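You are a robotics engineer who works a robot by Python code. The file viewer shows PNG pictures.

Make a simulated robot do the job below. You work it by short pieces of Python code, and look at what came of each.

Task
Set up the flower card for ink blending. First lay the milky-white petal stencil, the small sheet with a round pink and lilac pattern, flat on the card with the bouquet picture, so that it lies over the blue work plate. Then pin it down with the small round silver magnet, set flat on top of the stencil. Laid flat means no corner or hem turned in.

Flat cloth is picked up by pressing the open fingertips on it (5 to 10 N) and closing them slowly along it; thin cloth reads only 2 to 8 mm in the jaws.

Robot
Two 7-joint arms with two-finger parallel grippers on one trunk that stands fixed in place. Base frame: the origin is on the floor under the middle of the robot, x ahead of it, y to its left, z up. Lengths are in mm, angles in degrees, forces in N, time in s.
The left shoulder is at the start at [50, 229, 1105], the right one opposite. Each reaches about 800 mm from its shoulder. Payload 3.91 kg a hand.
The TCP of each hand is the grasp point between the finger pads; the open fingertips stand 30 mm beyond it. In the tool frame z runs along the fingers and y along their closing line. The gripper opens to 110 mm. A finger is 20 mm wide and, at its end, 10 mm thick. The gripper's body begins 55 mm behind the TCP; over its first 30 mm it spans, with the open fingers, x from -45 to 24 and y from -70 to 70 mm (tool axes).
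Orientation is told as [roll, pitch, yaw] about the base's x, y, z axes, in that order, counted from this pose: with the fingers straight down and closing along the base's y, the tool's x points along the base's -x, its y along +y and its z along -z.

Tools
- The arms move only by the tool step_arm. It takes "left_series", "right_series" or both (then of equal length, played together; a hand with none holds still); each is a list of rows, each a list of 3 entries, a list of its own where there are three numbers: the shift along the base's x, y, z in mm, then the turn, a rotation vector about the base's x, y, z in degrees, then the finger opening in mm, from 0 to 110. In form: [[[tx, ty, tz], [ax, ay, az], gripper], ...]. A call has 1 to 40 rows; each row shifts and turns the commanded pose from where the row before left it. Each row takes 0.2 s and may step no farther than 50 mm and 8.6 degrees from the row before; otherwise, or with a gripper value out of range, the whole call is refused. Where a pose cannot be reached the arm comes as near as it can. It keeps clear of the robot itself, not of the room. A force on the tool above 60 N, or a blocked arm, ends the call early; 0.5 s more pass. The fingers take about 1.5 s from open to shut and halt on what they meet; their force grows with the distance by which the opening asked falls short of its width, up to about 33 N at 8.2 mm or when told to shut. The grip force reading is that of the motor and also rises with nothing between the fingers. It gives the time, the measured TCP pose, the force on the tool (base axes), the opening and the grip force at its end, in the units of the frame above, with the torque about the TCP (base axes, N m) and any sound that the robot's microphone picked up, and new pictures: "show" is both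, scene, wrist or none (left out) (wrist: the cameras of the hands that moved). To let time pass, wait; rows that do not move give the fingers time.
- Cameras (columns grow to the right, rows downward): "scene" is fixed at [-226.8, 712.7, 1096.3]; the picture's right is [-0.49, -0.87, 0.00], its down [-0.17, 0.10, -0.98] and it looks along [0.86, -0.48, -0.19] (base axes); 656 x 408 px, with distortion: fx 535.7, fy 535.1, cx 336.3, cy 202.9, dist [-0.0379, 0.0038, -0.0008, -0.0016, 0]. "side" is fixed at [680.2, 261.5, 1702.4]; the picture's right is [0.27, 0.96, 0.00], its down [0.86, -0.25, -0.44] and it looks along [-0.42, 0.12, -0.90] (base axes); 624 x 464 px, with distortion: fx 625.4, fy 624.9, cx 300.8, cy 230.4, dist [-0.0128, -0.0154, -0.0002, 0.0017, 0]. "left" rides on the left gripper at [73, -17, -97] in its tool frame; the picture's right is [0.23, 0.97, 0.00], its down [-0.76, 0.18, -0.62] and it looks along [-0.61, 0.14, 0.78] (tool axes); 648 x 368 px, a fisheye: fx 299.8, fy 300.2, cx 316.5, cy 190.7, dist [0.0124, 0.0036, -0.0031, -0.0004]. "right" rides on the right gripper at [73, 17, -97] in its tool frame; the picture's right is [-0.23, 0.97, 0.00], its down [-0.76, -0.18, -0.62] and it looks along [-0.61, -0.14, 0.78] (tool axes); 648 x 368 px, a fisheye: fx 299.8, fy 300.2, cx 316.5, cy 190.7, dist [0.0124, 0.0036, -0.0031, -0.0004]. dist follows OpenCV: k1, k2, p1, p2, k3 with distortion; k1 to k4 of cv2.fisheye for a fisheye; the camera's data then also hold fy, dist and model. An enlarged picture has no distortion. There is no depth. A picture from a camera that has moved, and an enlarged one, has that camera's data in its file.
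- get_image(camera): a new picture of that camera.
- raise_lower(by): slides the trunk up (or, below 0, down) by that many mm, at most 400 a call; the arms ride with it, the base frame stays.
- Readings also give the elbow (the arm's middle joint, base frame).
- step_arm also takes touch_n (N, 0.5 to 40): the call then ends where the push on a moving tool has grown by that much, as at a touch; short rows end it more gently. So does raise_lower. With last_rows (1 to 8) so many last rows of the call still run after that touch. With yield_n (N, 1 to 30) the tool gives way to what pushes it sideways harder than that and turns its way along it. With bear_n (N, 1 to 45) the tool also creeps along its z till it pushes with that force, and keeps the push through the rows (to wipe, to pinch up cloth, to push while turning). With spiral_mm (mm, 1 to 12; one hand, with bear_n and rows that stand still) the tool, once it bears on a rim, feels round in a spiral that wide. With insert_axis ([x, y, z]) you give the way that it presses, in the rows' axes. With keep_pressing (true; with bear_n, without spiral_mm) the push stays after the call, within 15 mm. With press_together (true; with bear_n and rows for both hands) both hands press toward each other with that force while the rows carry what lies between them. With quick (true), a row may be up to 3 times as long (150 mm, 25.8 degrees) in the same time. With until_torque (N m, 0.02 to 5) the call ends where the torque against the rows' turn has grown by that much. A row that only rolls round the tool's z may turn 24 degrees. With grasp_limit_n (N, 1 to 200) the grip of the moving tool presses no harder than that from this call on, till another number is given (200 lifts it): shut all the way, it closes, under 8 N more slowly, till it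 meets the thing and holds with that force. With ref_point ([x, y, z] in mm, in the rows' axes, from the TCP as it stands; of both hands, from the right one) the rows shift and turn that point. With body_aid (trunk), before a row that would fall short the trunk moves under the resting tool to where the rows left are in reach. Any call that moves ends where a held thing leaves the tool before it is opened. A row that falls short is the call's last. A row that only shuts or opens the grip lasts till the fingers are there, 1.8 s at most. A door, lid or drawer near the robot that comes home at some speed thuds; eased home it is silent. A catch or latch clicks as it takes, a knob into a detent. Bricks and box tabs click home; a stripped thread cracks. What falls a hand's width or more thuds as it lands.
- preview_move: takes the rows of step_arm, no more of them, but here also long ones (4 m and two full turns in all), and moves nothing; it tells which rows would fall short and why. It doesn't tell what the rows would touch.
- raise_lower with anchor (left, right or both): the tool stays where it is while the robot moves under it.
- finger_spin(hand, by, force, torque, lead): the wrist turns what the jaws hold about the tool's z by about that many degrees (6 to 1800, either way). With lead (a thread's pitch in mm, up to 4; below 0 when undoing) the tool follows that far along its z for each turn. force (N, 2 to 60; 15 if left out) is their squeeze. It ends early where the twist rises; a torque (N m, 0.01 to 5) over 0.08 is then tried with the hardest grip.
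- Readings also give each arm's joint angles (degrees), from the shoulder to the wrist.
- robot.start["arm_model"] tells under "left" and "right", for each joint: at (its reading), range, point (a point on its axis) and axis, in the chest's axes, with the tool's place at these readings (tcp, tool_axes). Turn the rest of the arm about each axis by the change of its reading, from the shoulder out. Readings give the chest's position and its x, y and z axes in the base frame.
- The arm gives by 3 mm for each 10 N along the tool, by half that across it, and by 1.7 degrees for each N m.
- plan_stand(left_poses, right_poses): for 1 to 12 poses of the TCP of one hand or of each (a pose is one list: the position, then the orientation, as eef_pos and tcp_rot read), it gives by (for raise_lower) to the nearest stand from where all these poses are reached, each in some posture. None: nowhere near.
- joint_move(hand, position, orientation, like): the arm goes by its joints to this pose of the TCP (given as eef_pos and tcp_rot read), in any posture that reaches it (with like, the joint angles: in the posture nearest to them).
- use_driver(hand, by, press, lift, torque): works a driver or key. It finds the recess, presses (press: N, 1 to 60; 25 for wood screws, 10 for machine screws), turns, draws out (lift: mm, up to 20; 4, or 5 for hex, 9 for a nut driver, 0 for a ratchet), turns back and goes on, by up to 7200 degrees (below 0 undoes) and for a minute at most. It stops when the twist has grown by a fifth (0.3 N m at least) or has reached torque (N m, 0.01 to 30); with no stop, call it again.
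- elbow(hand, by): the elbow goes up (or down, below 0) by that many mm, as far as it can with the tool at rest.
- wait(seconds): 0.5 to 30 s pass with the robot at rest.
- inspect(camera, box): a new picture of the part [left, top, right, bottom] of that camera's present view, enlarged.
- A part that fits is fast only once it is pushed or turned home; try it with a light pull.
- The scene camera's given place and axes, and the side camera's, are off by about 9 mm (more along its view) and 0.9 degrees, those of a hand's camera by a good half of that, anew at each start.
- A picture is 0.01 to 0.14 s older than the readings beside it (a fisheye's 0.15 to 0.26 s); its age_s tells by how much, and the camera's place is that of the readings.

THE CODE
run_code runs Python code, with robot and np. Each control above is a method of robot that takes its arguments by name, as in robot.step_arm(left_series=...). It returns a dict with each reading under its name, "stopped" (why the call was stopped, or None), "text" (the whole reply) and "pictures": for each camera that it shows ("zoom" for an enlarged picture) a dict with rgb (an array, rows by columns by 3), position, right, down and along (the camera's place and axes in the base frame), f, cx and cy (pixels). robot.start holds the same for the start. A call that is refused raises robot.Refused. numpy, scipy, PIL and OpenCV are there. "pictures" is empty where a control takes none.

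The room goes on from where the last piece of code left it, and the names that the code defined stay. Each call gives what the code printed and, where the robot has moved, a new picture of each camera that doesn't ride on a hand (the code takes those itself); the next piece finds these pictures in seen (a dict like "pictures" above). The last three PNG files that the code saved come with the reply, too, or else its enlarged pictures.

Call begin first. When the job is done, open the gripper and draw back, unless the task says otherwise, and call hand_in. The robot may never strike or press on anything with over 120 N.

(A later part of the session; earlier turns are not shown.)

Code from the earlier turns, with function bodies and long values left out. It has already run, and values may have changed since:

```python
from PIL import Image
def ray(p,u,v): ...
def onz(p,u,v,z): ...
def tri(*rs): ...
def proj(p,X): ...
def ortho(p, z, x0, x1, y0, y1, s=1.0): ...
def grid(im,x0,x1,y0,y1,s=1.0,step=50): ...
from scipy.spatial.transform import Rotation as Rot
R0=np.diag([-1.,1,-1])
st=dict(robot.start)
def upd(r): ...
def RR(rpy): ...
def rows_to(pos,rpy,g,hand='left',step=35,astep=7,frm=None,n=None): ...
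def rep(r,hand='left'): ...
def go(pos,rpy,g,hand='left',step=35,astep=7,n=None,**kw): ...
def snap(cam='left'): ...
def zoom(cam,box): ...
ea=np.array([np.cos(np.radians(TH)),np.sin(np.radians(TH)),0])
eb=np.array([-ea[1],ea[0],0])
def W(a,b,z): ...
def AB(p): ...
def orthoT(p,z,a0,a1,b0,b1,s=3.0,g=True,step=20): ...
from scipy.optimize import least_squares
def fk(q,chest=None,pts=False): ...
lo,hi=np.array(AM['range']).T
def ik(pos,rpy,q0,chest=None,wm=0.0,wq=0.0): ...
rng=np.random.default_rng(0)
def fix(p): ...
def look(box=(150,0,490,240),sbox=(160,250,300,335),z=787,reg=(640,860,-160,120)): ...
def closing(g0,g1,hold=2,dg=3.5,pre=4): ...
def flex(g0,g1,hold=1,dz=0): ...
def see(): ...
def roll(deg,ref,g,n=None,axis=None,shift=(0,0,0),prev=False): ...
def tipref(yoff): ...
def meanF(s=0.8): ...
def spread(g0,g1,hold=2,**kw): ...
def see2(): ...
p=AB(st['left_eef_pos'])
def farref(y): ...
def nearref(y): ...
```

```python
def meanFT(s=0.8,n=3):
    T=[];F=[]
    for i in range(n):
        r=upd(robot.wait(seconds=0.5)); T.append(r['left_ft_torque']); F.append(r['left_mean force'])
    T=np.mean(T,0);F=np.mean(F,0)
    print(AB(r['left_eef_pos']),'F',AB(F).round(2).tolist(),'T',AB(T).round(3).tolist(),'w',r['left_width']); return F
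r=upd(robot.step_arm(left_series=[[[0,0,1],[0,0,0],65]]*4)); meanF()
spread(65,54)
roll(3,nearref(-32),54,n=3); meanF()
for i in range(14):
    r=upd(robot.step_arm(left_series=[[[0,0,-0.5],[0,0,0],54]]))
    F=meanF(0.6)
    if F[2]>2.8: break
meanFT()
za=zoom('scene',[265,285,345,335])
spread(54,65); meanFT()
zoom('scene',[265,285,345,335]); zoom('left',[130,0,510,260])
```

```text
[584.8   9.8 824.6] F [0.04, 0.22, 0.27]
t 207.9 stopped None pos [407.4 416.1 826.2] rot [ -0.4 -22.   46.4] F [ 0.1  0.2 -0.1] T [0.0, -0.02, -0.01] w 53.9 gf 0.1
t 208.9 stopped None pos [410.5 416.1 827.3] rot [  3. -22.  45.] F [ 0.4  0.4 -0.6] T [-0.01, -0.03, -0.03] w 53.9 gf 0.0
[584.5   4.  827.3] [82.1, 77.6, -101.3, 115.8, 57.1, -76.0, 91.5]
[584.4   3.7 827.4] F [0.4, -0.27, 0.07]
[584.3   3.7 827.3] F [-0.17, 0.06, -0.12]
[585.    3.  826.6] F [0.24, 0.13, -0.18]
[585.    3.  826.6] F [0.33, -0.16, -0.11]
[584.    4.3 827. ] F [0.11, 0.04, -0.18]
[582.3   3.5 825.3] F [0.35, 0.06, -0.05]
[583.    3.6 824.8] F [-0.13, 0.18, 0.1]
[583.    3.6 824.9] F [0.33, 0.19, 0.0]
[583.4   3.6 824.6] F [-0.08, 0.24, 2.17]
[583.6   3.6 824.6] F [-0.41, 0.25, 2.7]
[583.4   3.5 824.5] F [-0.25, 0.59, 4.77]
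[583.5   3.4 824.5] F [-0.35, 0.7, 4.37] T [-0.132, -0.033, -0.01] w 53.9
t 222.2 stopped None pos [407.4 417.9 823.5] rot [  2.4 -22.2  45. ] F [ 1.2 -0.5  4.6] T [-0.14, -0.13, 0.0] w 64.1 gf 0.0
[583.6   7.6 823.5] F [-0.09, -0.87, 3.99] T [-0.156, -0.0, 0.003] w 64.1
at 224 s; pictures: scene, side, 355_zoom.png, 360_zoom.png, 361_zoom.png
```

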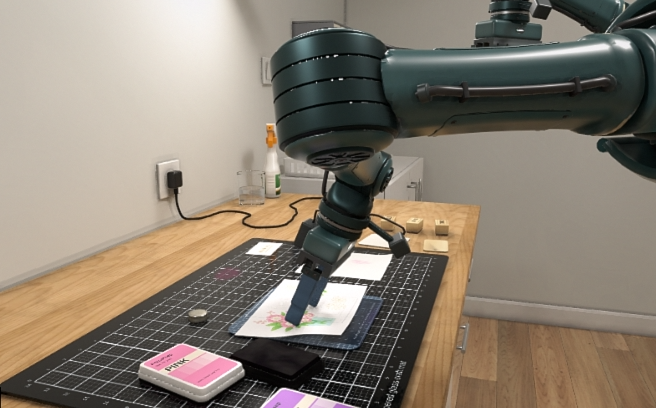

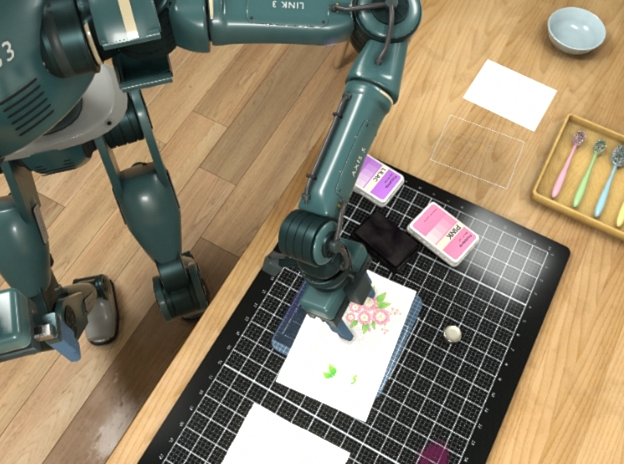

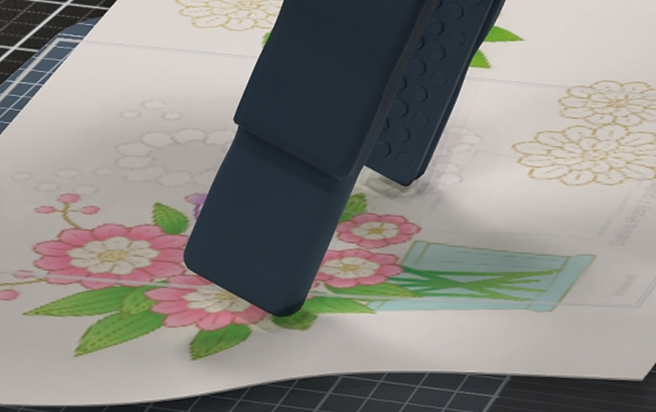

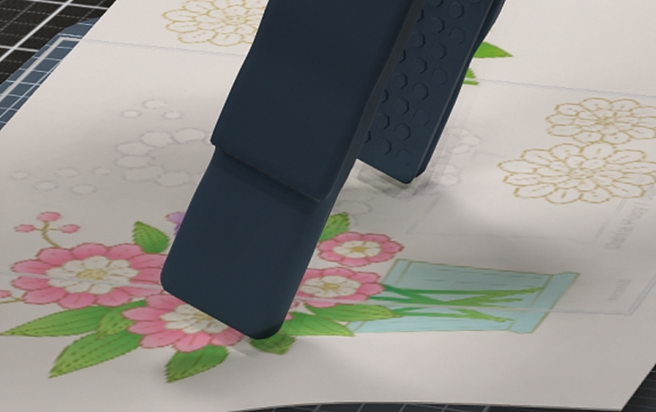

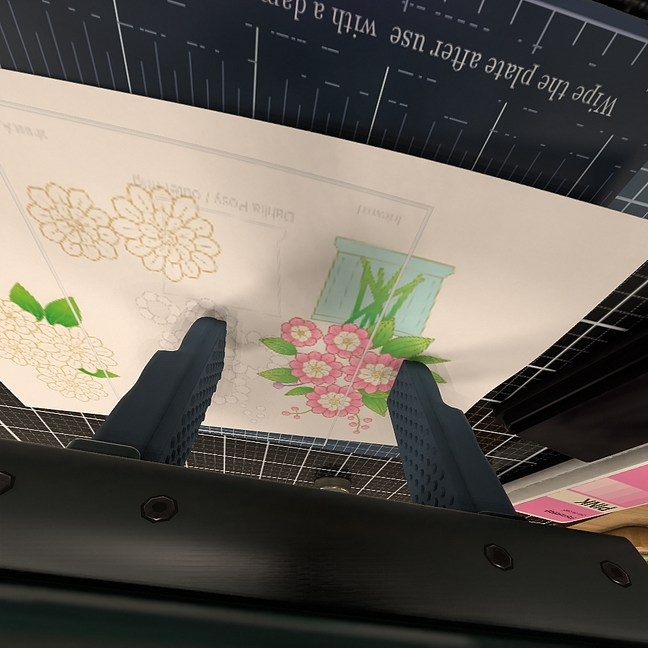

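```python
spread(65,54); meanF()
r=upd(robot.step_arm(left_series=[[[0,0,1],[0,0,0],54]]*6)); meanF()
# back to upright about the near edge
rv=(RR([0,0,46.2])*RR(st['left_tcp_rot']).inv()).as_rotvec(degrees=True)
roll(np.linalg.norm(rv),nearref(27),54,axis=rv/np.linalg.norm(rv),n=10); meanF()
go(W(595.5,5,827),[0,0,46.2],54,n=3)
roll(32,farref(0),54,axis=eb,n=16); meanF()
Pl=fix(snap()); 
Za=zoom('scene',[265,265,365,345]); Zb=zoom('scene',[220,240,390,360]); Zc=zoom('side',[270,220,430,380])
print(robot.start['arm_model']['right'])
```

```text
t 225.0 stopped None pos [411.6 414.8 824.1] rot [  2.6 -21.8  45.4] F [-0.3  0.3  2.8] T [-0.04, -0.05, 0.01] w 53.8 gf 1.0
[584.4   2.3 824.1] F [0.22, 0.56, 2.43]
[583.4   2.1 827.7] F [-0.13, 0.27, 0.14]
t 230.4 stopped None pos [419.4 423.7 828.4] rot [ 0.1  0.1 45.8] F [-0.8 -0.2 -0.1] T [0.04, 0.0, -0.06] w 53.6 gf 0.1
[596.2   3.  828.4] [85.8, 75.6, -101.0, 99.3, 86.6, -75.5, 70.0]
[596.2   3.3 828.4] F [0.19, -0.19, -0.22]
t 232.2 stopped None pos [414.7 424.2 827.3] rot [ 0.   0.1 46.4] F [-0.2  0.2 -0.5] T [0.02, -0.01, -0.01] w 53.6 gf 0.1
t 235.7 stopped None pos [428.9 436.6 828.3] rot [ 0.8 31.7 46.4] F [-0.6 -0.8 -0.3] T [0.03, 0.01, 0.0] w 53.6 gf 0.1
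[612.    5.4 828.3] [79.9, 61.9, -97.5, 63.1, 115.7, -95.8, 45.2]
[611.7   5.6 828.2] F [0.21, 0.04, 0.08]
{'at': [104.85, 3.92, -73.62, 71.09, -80.87, 110.89, -108.99], 'range': [[-66.0, 170.0], [-23.0, 147.0], [-147.0, 147.0], [2.0, 144.0], [-164.0, 164.0], [-115.0, 115.0], [-172.0, 172.0]], 'point': [[50.0, -164.6, 0.0], [50.0, -229.0, 0.0], [139.7, -235.4, 23.8], [348.8, -231.1, 85.0], [396.3, -153.8, 122.2], [458.3, 26.4, 195.0], [458.3, 26.4, 140.0]], 'axis': [[0.0, -1.0, 0.0], [0.2563, 0.0, -0.9666], [0.9643, -0.0684, 0.2557], [-0.2645, -0.2813, 0.9224], [0.3041, 0.8834, 0.3566], [-0.9455, 0.3255, 0.0001], [-0.0001, 0.0, -1.0]], 'slides': [False, False, False, False, False, False, False], 'tcp': [458.3, 26.5, 5.0], 'tool_axes': [[-1.0, 0.0, 0.0001], [0.0, 1.0, 0.0], [-0.0001, 0.0, -1.0]]}
at 237 s; pictures: scene, side, 373_zoom.png, 374_zoom.png, 375_zoom.png
```

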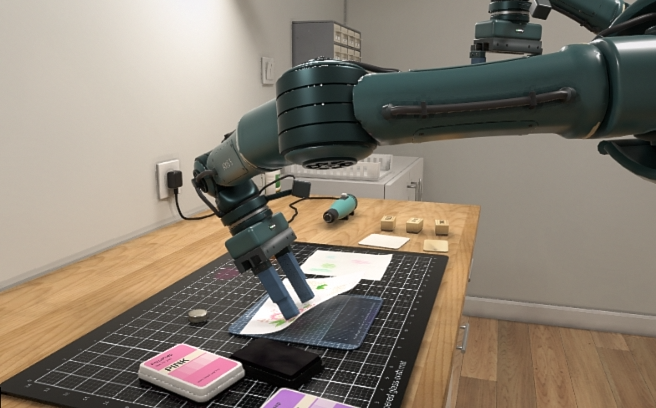

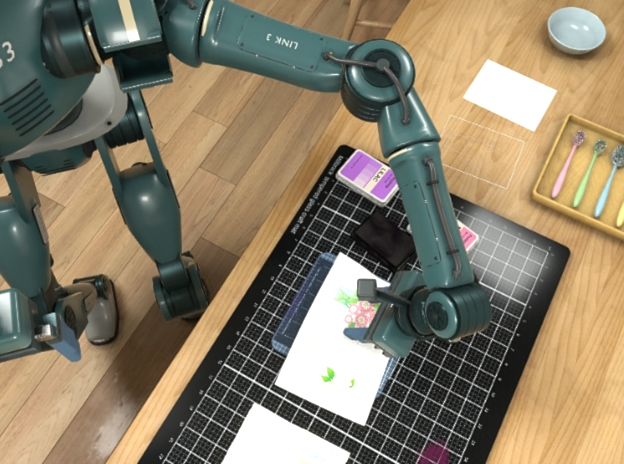

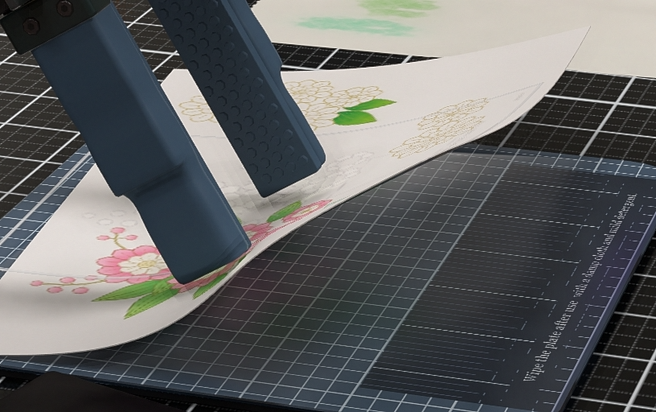

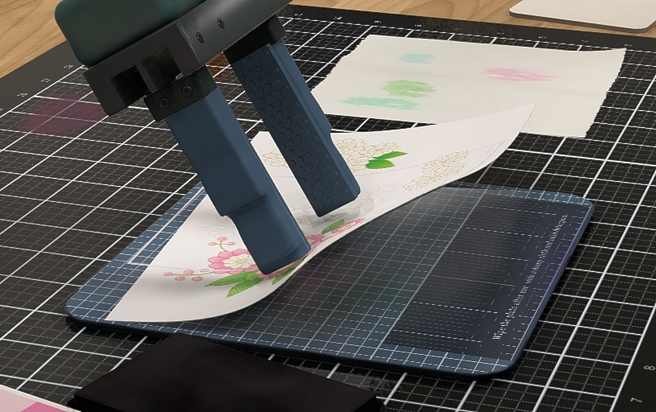

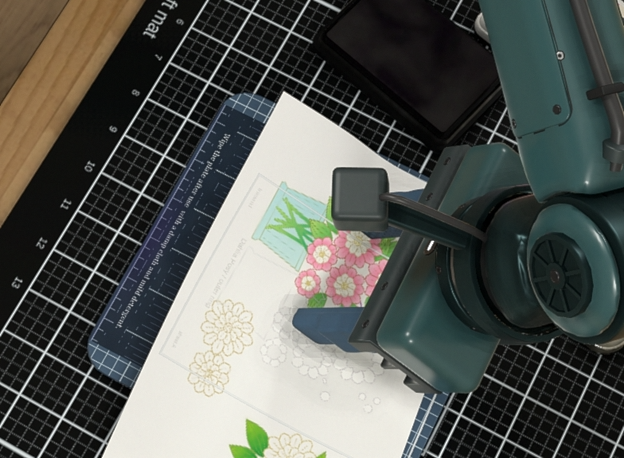

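```python
Zw=fix(zoom('left',[130,0,510,260])); 
Ss=snap('scene'); Sd=snap('side')
Image.fromarray(Zw['rgb']).save('a.png')
Image.fromarray(orthoT(Zc,786.6,400,680,-160,200,s=2.5)).save('b.png')
Image.fromarray(orthoT(Zb,786.6,400,760,-260,160,s=2)).save('c.png')
```

```text
at 237 s; pictures: a.png, b.png, c.png
```

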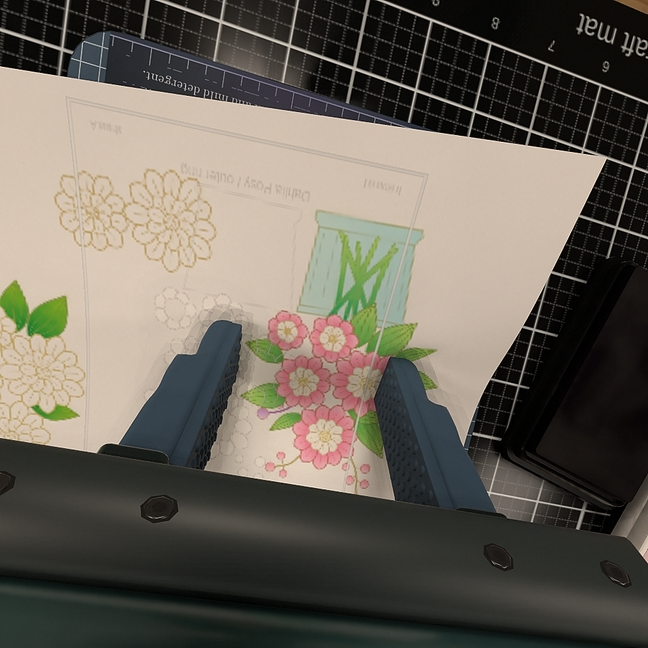

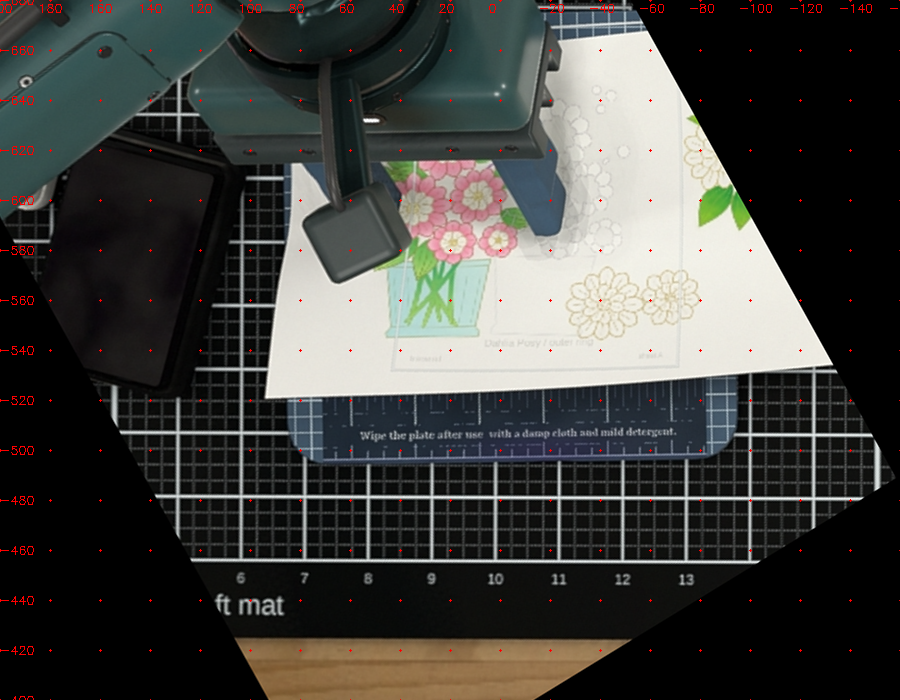

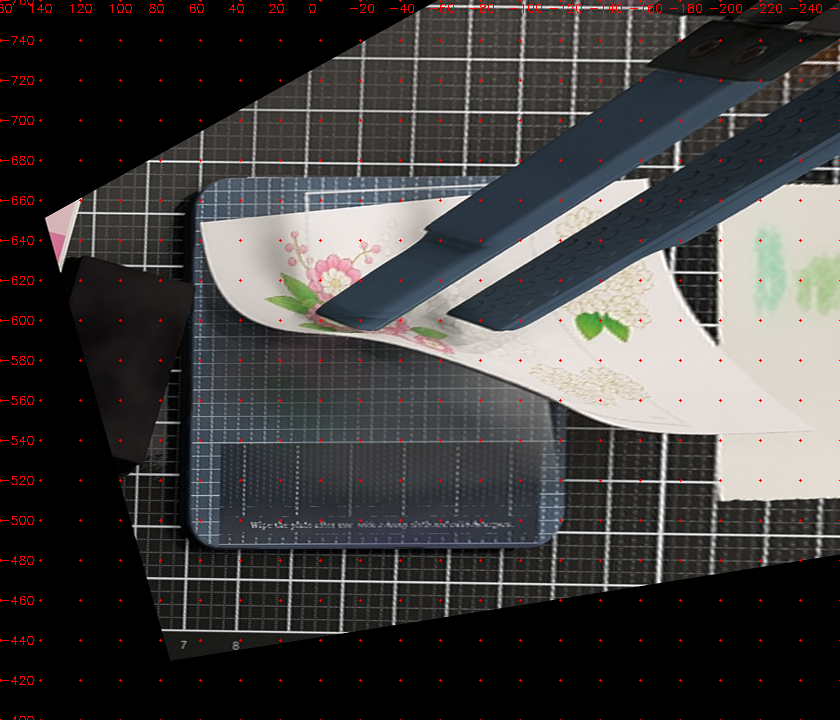

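```python
Zc2=dict(Zc); Zc2['position']=np.array(Zc['position'])-2*eb-0.5*ea
for nm,u1,u2 in [('card corner',(606,156),(284,92)),('stencil corner',(428,173),(259,172)),('vase bottom L',(424,230),(283,182)),('stencil R',(66,97),(160,354))]:
    x,e=tri(ray(Zw,*u1),ray(Zc2,*u2)); print(nm,AB(x),np.round(e,1), 'scene px',proj(Za,x+np.array([0,0,0])))
AMs=robot.start['arm_model']
def fkh(q,hand,pts=False,chest=None):
    A=AMs[hand]; chest=np.array(st['chest position']) if chest is None else chest
    R=np.eye(3);t=np.zeros(3);P=[]
    for i in range(7):
        p=np.array(A['point'][i]);ax=np.array(A['axis'][i]);ax=ax/np.linalg.norm(ax)
        P.append(R@p+t+chest)
        Ri=Rot.from_rotvec(ax*np.radians(q[i]-A['at'][i])).as_matrix()
        t=t+R@(p-Ri@p);R=R@Ri
    x=R@np.array(A['tcp'])+t+chest; Rt=R@np.array(A['tool_axes']).T
    return (x,Rt,np.array(P)) if pts else (x,Rt)
def ikh(pos,Rt,q0,hand,wm=0.0,wq=0.0):
    def f(q):
        x,R=fkh(q,hand)
        return np.r_[x-pos,Rot.from_matrix(R@Rt.T).as_rotvec(degrees=True)*3,wm*((q-(lo+hi)/2)/((hi-lo)/2))**3,wq*(q-q0)]
    s=least_squares(f,np.clip(q0,lo+.1,hi-.1),bounds=(lo,hi))
    return s.x,np.linalg.norm(s.fun[:6])
ez=np.array([0,0,1.])
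def Rpinch(el,sgn,yaw=0):
    f=Rot.from_rotvec(ez*np.radians(yaw)).apply(ea)
    z=np.cos(np.radians(el))*f-np.sin(np.radians(el))*ez
    y=sgn*(np.sin(np.radians(el))*f+np.cos(np.radians(el))*ez)
    return np.stack([np.cross(y,z),y,z],1)
def rpy_of(Rt): return Rot.from_matrix(Rt@R0.T).as_euler('xyz',degrees=True)
for sgn in (1,-1):
    Rt=Rpinch(33,sgn); print('sgn',sgn,'cam side',AB(Rt[:,0]),rpy_of(Rt)); sq=[]
    for k in range(20):
        q,e=ikh(W(530,48,835),Rt,np.array(st['right_joint angles']) if k==0 else rng.uniform(lo,hi),'right',wm=1.0)
        if e<2 and not any(np.abs(q-s).max()<8 for s in sq):
            sq.append(q); print(k,q,'margin',np.minimum(q-lo,hi-q).min().round(1),'elbow',fkh(q,'right',True)[2][3])
print(st['right_joint angles'])
```

```text
card corner [531.   65.  849.3] [0.1 0.1] scene px [[366.6 176.7]]
stencil corner [538.1  24.9 832.8] [0.2 0.2] scene px [[386.8 178.6]]
vase bottom L [550.8  28.8 827.1] [0.4 0.4] scene px [[335.6 199.8]]
stencil R [538.4 -80.8 815.9] [0.5 0.5] scene px [[489.5 104.3]]
sgn 1 cam side [-0.  1.  0.] [ 57.   0. -45.]
sgn -1 cam side [ 0. -1.  0.] [-57.   0. 135.]
[104.1, 3.9, -73.0, 71.3, -81.7, 111.2, -108.9]
at 237 s; pictures: none, as the robot has not moved
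```

```python
print(fkh(st['right_joint angles'],'right')[0],st['right_eef_pos'],st['chest position'])
for sgn in (1,-1):
    Rt=Rpinch(33,sgn)
    res=[ikh(W(530,48,835),Rt,rng.uniform(lo,hi),'right',wm=1.0) for k in range(10)]
    res.sort(key=lambda t:t[1])
    for q,e in res[:3]: print(sgn,q,round(e,1))
    print(robot.plan_stand(right_poses=[[float(v) for v in list(W(530,48,835))+list(rpy_of(Rt))]])['text'])
```

```text
[ 458.8   26.6 1108.5] [457.5, 26.4, 1108.8] [-0.1, 0.4, 1106.0]
1 [ 46.8 -23.  -90.   71.5  -0.6 -45.2 151.3] 65.8
1 [ 46.8 -23.  -90.   71.5  -0.6 -45.2 151.3] 65.8
1 [ 46.8 -23.  -90.   71.5  -0.6 -45.2 151.3] 65.8
by: None
-1 [ 46.9 -23.  -90.   71.5  -0.5 -45.2 -28.6] 65.8
-1 [ 46.9 -23.  -90.   71.5  -0.5 -45.2 -28.6] 65.8
-1 [ 46.9 -23.  -90.   71.5  -0.5 -45.2 -28.6] 65.8
by: None
at 237 s; pictures: scene, side
```

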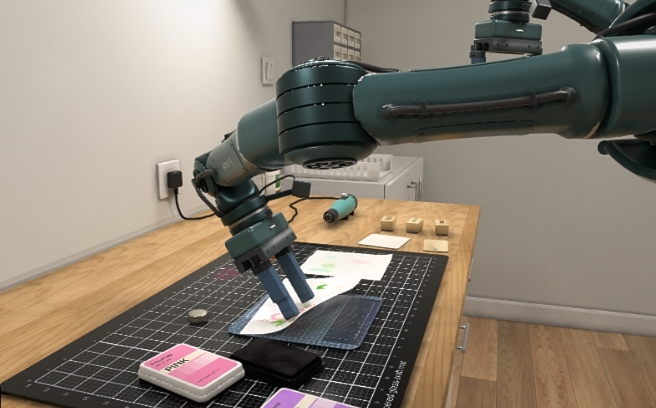

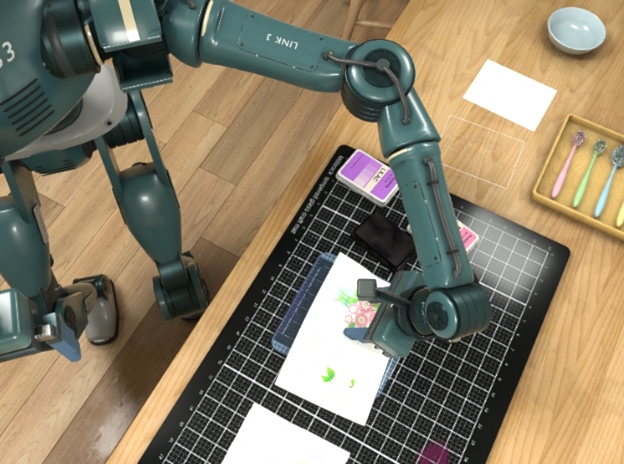

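```python
Zw2=fix(zoom('left',[60,0,300,200])); Zd2=zoom('side',[250,300,390,440])
Zd2['position']=np.array(Zd2['position'])-2*eb-0.5*ea
for yaw in (0,15,30):
  for sgn in (1,-1):
    Rt=Rpinch(35,sgn,yaw); sq=[]
    for k in range(8):
        q,e=ikh(W(525,-112,825),Rt,np.array(st['right_joint angles']) if k==0 else rng.uniform(lo,hi),'right',wm=1.0)
        if e<2 and not any(np.abs(q-s).max()<8 for s in sq):
            sq.append(q); print(yaw,sgn,k,q,'margin',np.minimum(q-lo,hi-q).min().round(1),'elbow',fkh(q,'right',True)[2][3])
```

```text
0 1 0 [  69.4  -18.8 -101.8   66.7 -158.6   46.2  -18.9] margin 4.2 elbow [ 317.2 -110.2 1001. ]
0 1 3 [ 47.  -19.3 -75.4  66.7   6.8 -51.7 132.9] margin 3.7 elbow [ 262.6 -107.8  914.4]
0 -1 1 [ 56.3 -17.9 -86.3  66.7  13.2 -50.1 -35.5] margin 5.1 elbow [ 290.8 -114.3  946.6]
0 -1 2 [  60.6  -17.8  -91.4   66.7 -164.    49.   149.9] margin 0.0 elbow [ 301.5 -114.6  963.7]
15 1 0 [  63.8  -13.8  -92.4   66.7 -147.6   35.5  -49.2] margin 9.2 elbow [ 315.4 -135.2  974.4]
15 1 1 [ 52.7 -14.7 -78.2  66.7  28.  -41.2 115.2] margin 8.3 elbow [ 286.9 -131.   930.4]
15 -1 3 [  58.3  -14.   -85.4   66.6 -149.5   38.4  122.9] margin 9.0 elbow [ 302.7 -134.6  951.8]
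30 1 0 [  65.4  -12.6  -91.3   61.6 -115.    27.4  -87.8] margin 10.4 elbow [ 320.8 -141.5  981.3]
30 1 2 [ 59.5 -12.9 -82.8  61.6  60.  -32.7  86.8] margin 10.1 elbow [ 307.9 -140.1  957.2]
30 1 4 [  92.1  -23.  -132.4   61.5  127.6    0.9   78.5] margin 0.0 elbow [ 329.9  -94.  1102.5]
30 -1 0 [  91.4  -22.5 -131.2   61.6 -163.2    0.6 -172. ] margin 0.0 elbow [ 330.9  -96.3 1099.8]
30 -1 1 [ 61.5 -12.7 -85.6  61.6  61.6 -31.  -91.4] margin 10.3 elbow [ 312.4 -140.9  965. ]
at 237 s; pictures: 383_zoom.png, 384_zoom.png
```

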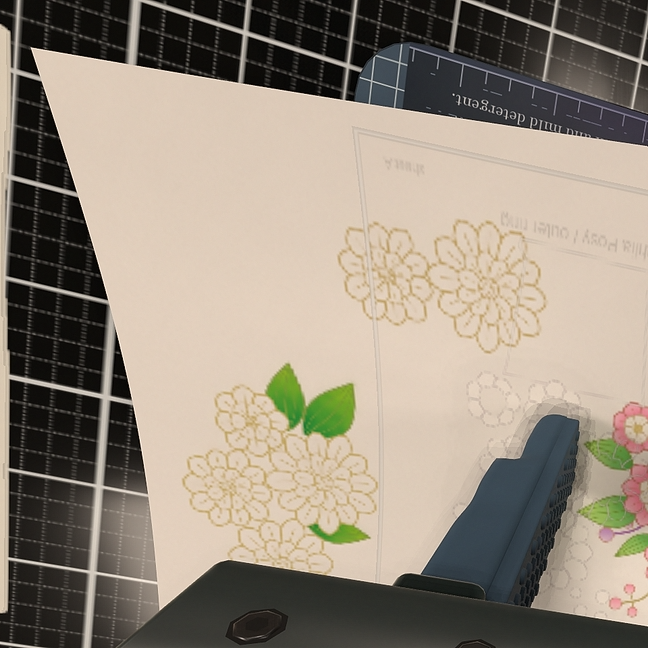

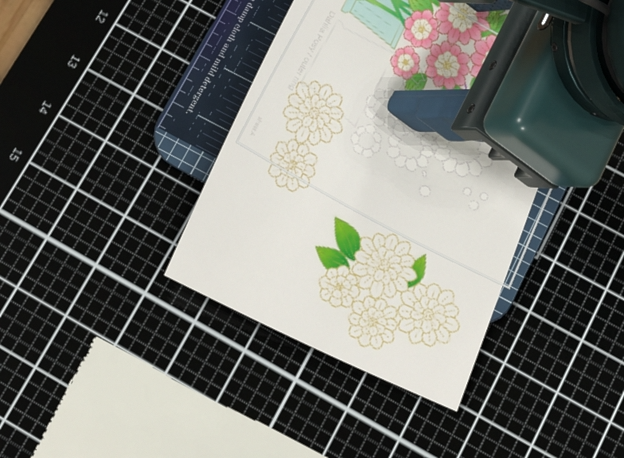

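```python
for nm,u1,u2 in [('card corner R',(31,47),(165,273)),('leaf',(288,362),(316,246)),('stencil R',(353,127),(237,144))]:
    x,e=tri(ray(Zw2,*u1),ray(Zd2,*u2)); print(nm,AB(x),np.round(e,1))
Rt=Rpinch(33,1,18); rp=rpy_of(Rt); print(rp)
pre=W(520,-122,830)-Rt[:,2]*70+ez*15
rows=rows_to(pre,rp,26,hand='right',step=25,astep=5)
print(len(rows),robot.preview_move(right_series=rows+rows_to(W(525,-120,822),rp,26,frm=(pre,rp)))['text'])
```

```text
card corner R [ 539.8 -145.7  812.5] [1.3 1.3]
leaf [589.7 -99.7 796.7] [0.8 0.8]
stencil R [538.5 -81.  815.6] [0.2 0.2]
[ 57.   0. -27.]
13 every row is in reach
at 237 s; pictures: scene, side
```

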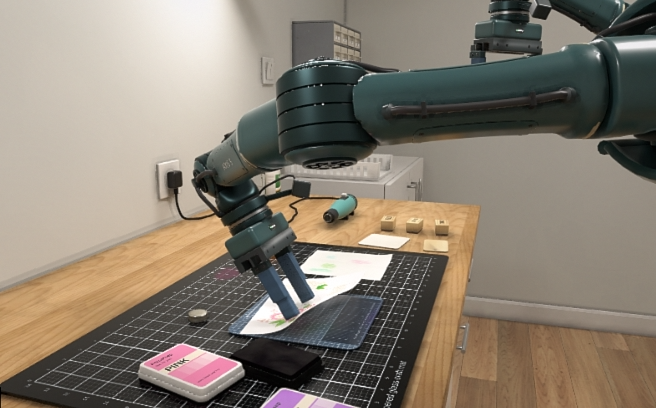

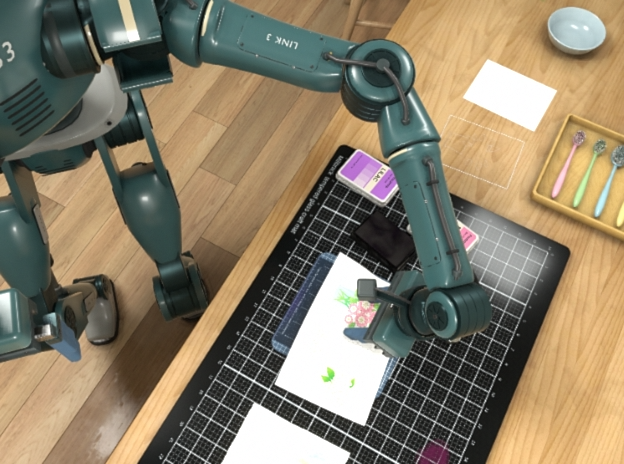

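```python
r=upd(robot.step_arm(left_series=[[[0,0,1.5],[0,0,0],54]]*6)); rep(r)
go(pre,rp,26,hand='right',step=25,astep=5)
r=upd(robot.wait(seconds=0.6)); print(AB(r['right_eef_pos']),r['right_joint angles'],r['right_elbow'])
Zw2=fix(zoom('left',[60,0,300,200])); Zd2=zoom('side',[200,280,390,440])
Zd2['position']=np.array(Zd2['position'])-2*eb-0.5*ea
Pr=snap('right')
Image.fromarray(Zw2['rgb']).save('a.png');Image.fromarray(Zd2['rgb']).save('b.png');Image.fromarray(Pr['rgb']).save('c.png')
```

```text
t 238.1 stopped None pos [426.9 437.3 837. ] rot [ 0.8 31.7 46.4] F [ 1.1 -0.8 -0.3] T [0.0, -0.02, 0.01] w 53.6 gf 0.1
t 241.2 stopped None pos [429.5 231.1 882.6] rot [ 56.9   0.2 -27. ] F [ 0.4  0.6 -0.2] T [0.0, -0.01, 0.0] w 26.1 gf 0.1
[ 466.4 -140.3  882.4] [63.6, 0.5, -85.4, 90.6, -146.8, 44.2, -52.7] [326.8, -214.6, 974.8]
at 242 s; pictures: scene, side, a.png, b.png, c.png
```

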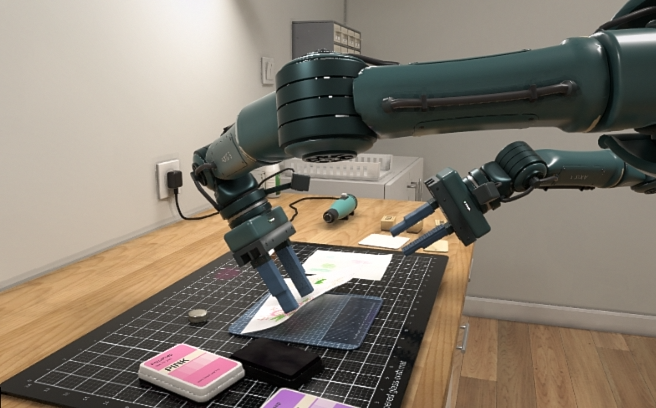

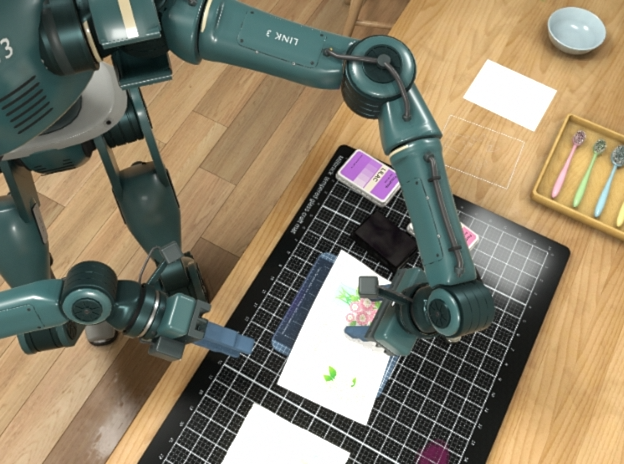

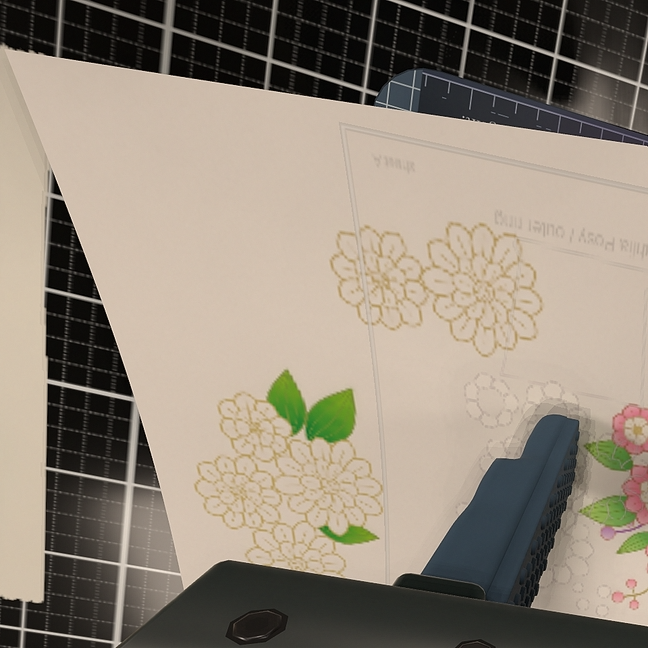

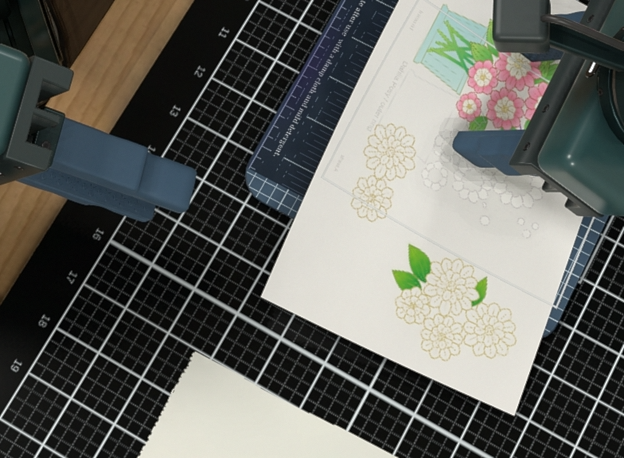

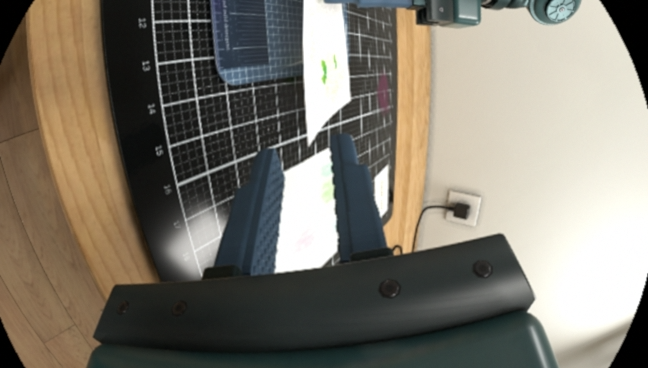

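```python
for nm,u1,u2 in [('card corner R',(3,47),(261,297)),('leaf',(286,369),(392,270)),('stencil R',(340,123),(323,177))]:
    x,e=tri(ray(Zw2,*u1),ray(Zd2,*u2)); print(nm,AB(x),np.round(e,1))
x,e=tri(ray(Zw2,3,47),ray(Zd2,261,297),ray(Pr,309,146)); print(AB(x),e)
```

```text
card corner R [ 544.1 -146.6  823.7] [1.2 1.2]
leaf [592.2 -99.4 805.3] [1. 1.]
stencil R [541.5 -80.5 828.5] [0.8 0.8]
[ 542.8 -148.6  821.1] [1.5107111426253097, 2.7932304431218102, 2.4090348490153892]
at 242 s; pictures: none, as the robot has not moved
```

```python
s=np.radians(30); ny=np.sin(s)*ea+np.cos(s)*ez; dn=np.cos(s)*ea-np.sin(s)*ez
zt=np.cos(np.radians(18))*dn+np.sin(np.radians(18))*eb
Rt=np.stack([np.cross(ny,zt),ny,zt],1); rp=rpy_of(Rt)
tipc=W(559,-114,817.5); Tp=tipc-30*zt
print(robot.preview_move(right_series=rows_to(Tp,rp,26,hand='right'))['text'])
go(Tp-35*zt,rp,26,hand='right',step=8)
r=upd(robot.wait(seconds=0.6)); print(AB(r['right_eef_pos']),AB(Tp-35*zt),r['right_joint angles'])
def see3():
    zoom('scene',[290,215,450,315]); zoom('right',[190,20,430,220]); zoom('side',[200,280,390,440])
see3()
```

```text
every row is in reach
t 243.6 stopped None pos [452.2 262.4 848.6] rot [ 61.5   8.8 -29.1] F [-0.4 -0.4  0.2] T [-0.02, 0.01, 0.0] w 26.1 gf 0.1
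[ 505.2 -134.4  848.4] [ 505.5 -134.1  848.4] [58.0, -4.9, -83.7, 76.7, -146.8, 31.9, -52.8]
at 244 s; pictures: scene, side, 397_zoom.png, 398_zoom.png, 399_zoom.png
```

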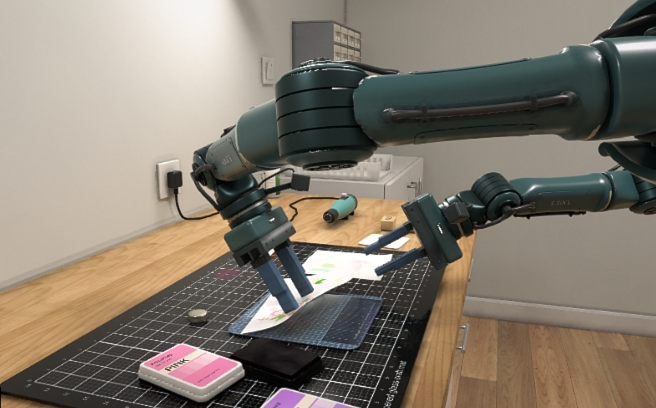

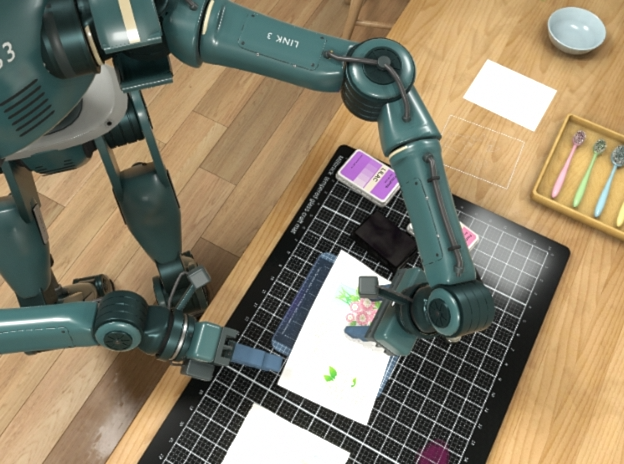

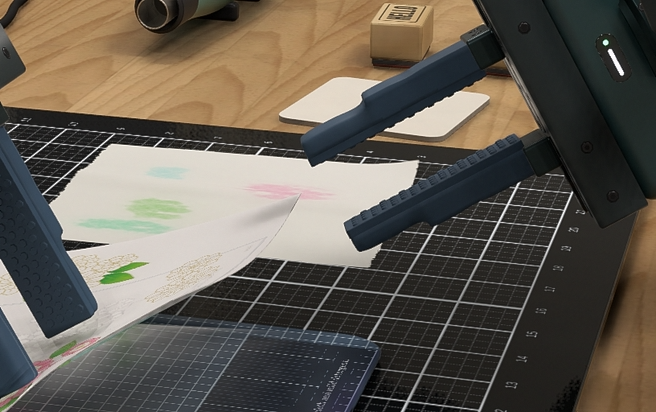

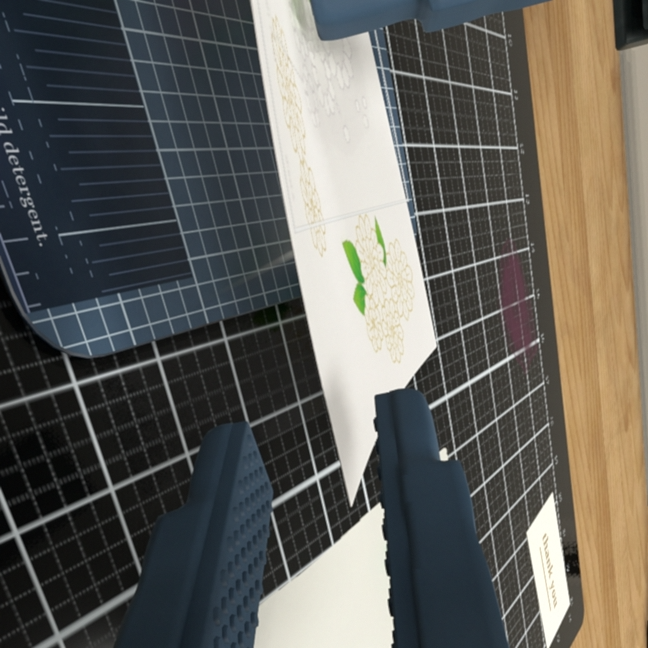

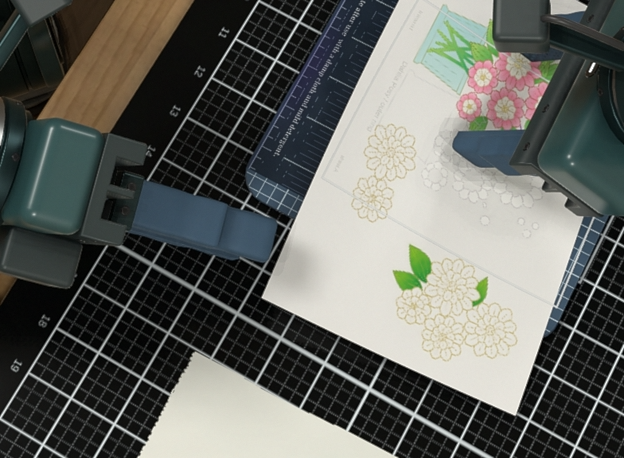

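```python
d=(38*zt+1.0*ny)/10
r=upd(robot.step_arm(right_series=[[list(map(float,d)),[0,0,0],26]]*10,touch_n=4)); rep(r,'right')
r=upd(robot.wait(seconds=0.6)); print(AB(r['right_eef_pos']),r['right_mean force'])
see3()
```

```text
t 246.5 stopped None pos [465.7 292.5 830.9] rot [ 61.4   8.8 -29.1] F [-0.6  0.5 -0.5] T [-0.02, 0.01, 0.02] w 26.1 gf 0.0
[ 536.1 -122.5  830.9] [0.11, 0.01, 0.16]
at 247 s; pictures: scene, side, 403_zoom.png, 404_zoom.png, 405_zoom.png
```

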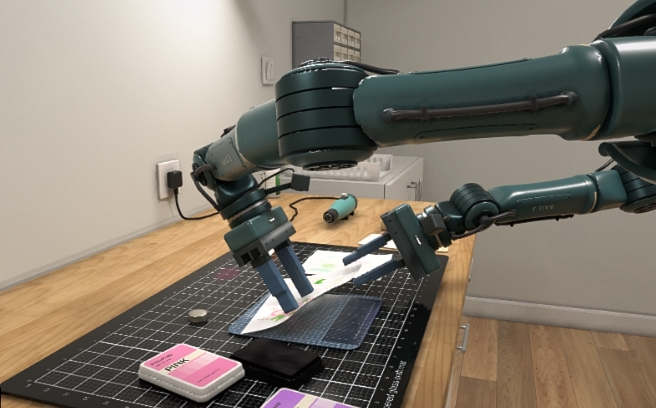

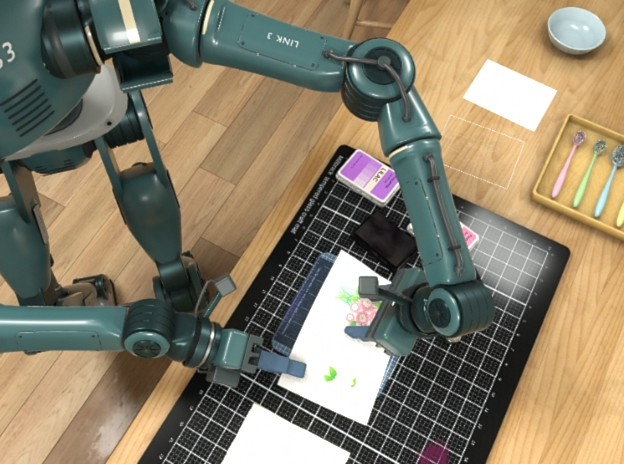

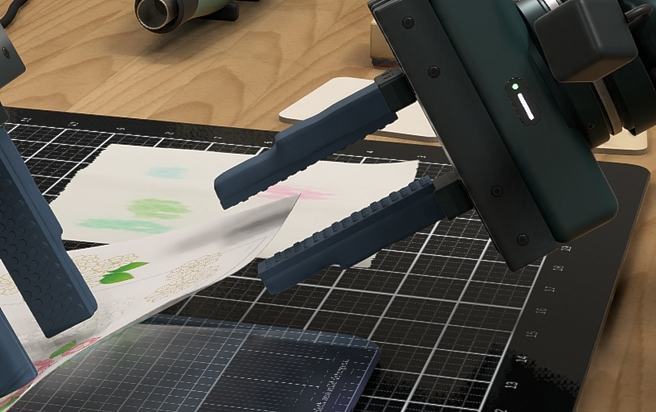

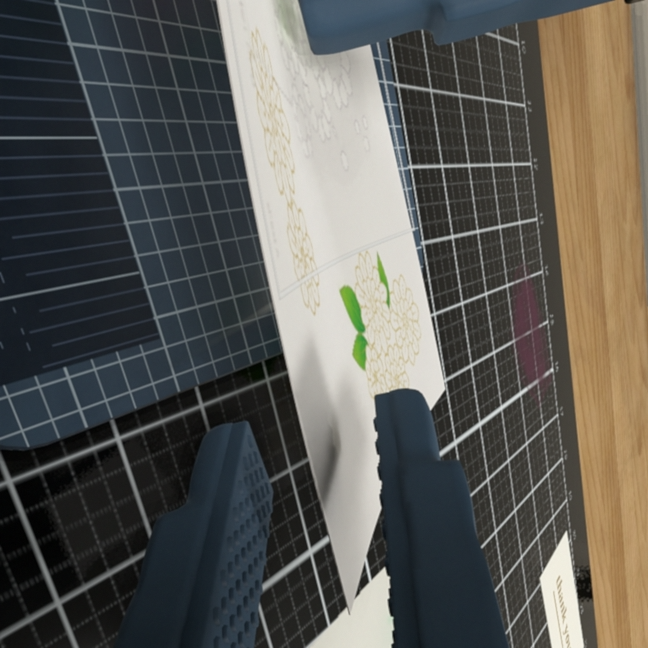

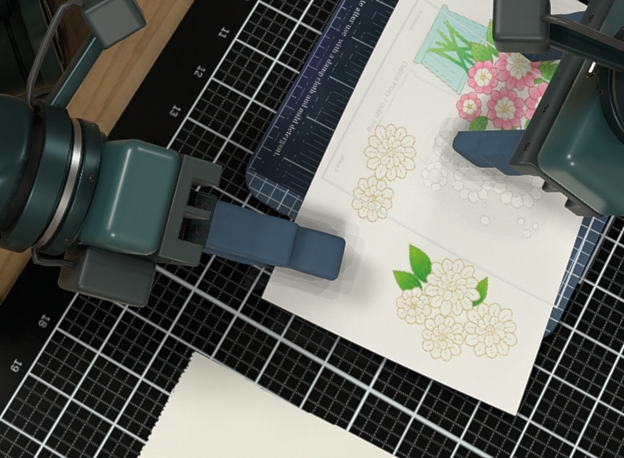

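```python
rows=[[[0,0,0],[0,0,0],float(g)] for g in (22,18,14,10,10,6,6,6)]
r=upd(robot.step_arm(right_series=rows)); rep(r,'right')
r=upd(robot.step_arm(right_series=[[[0,0,0],[0,0,0],1.0]]*4,grasp_limit_n=12)); rep(r,'right')
r=upd(robot.wait(seconds=0.6)); rep(r,'right')
see3()
```

```text
t 248.8 stopped None pos [465.5 292.7 830.9] rot [ 61.4   8.8 -29.2] F [-0.3  0.6  0.8] T [0.0, -0.01, 0.0] w 5.6 gf 0.0
t 250.0 stopped None pos [465.4 292.7 830.9] rot [ 61.5   8.8 -29. ] F [ 0.7 -0.3  0.4] T [-0.04, 0.01, 0.03] w 1.6 gf 18.8
t 250.6 stopped None pos [465.5 292.7 830.9] rot [ 61.5   8.8 -29. ] F [-0.5  0.2  0. ] T [-0.01, 0.0, 0.02] w 1.6 gf 19.1
at 251 s; pictures: scene, side, 410_zoom.png, 411_zoom.png, 412_zoom.png
```

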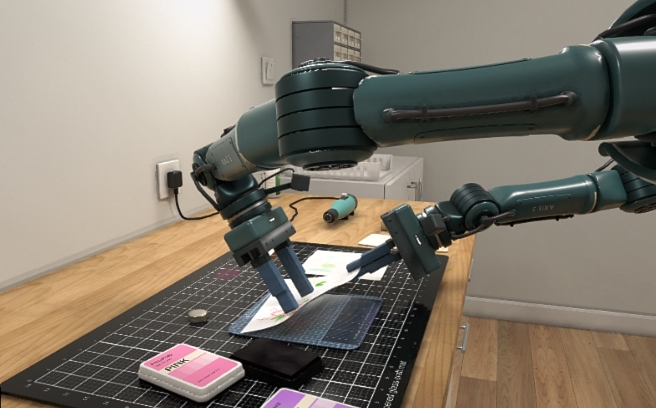

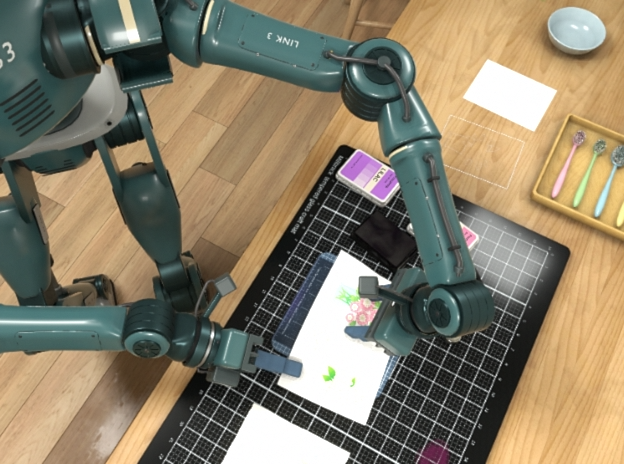

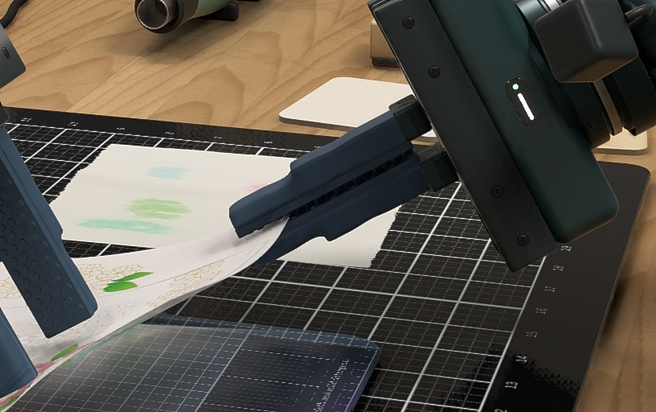

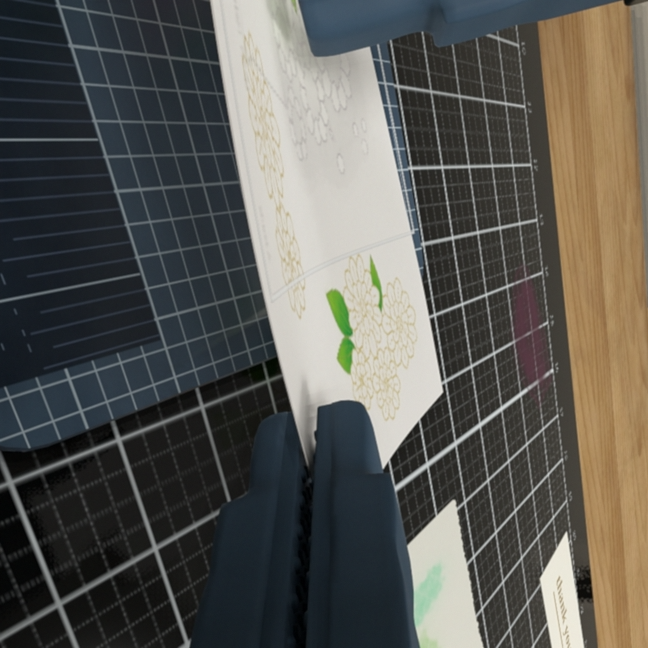

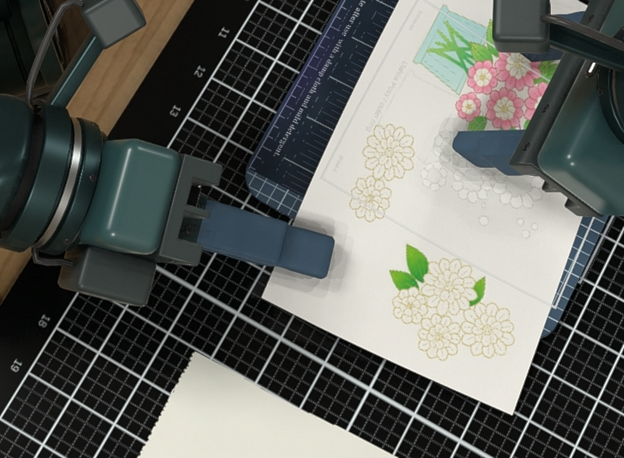

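```python
hook=np.array(st['left_eef_pos'])+nearref(30); print(AB(hook))
Rtar=Rot.from_rotvec(ea*np.radians(-35))*Rot.from_rotvec(eb*np.radians(15))*RR([0,0,46.2])
rv=(Rtar*RR(st['left_tcp_rot']).inv()).as_rotvec(degrees=True); print(AB(rv))
n=16
rows=[[[0,0,0],list(map(float,rv/n)),54]]*n
r=upd(robot.step_arm(left_series=rows,ref_point=list(map(float,nearref(30))),touch_n=5)); rep(r); print(st['left_joint angles'])
meanF(); print(AB(np.array(st['left_eef_pos'])+nearref(30)), AB(st['right_mean force']))
def see4():
    zoom('scene',[220,235,400,360]); zoom('right',[150,0,450,220]); zoom('left',[130,0,510,260])
see4()
```

```text
[586.4  37.1 817. ]
[-34.8 -16.2   5.1]
t 254.3 stopped None pos [409.3 447.6 854.1] rot [-35.8  13.2  37.2] F [ 0.6 -1.1 -0.3] T [0.0, -0.02, 0.03] w 53.3 gf 0.0
[70.0, 87.2, -87.4, 87.4, 129.7, -64.2, 26.5]
[605.9  27.2 854.1] F [-0.3, -1.32, 0.34]
[587.6  36.5 815.6] [ 0.1  1.5 -0. ]
at 255 s; pictures: scene, side, 416_zoom.png, 417_zoom.png, 418_zoom.png
```

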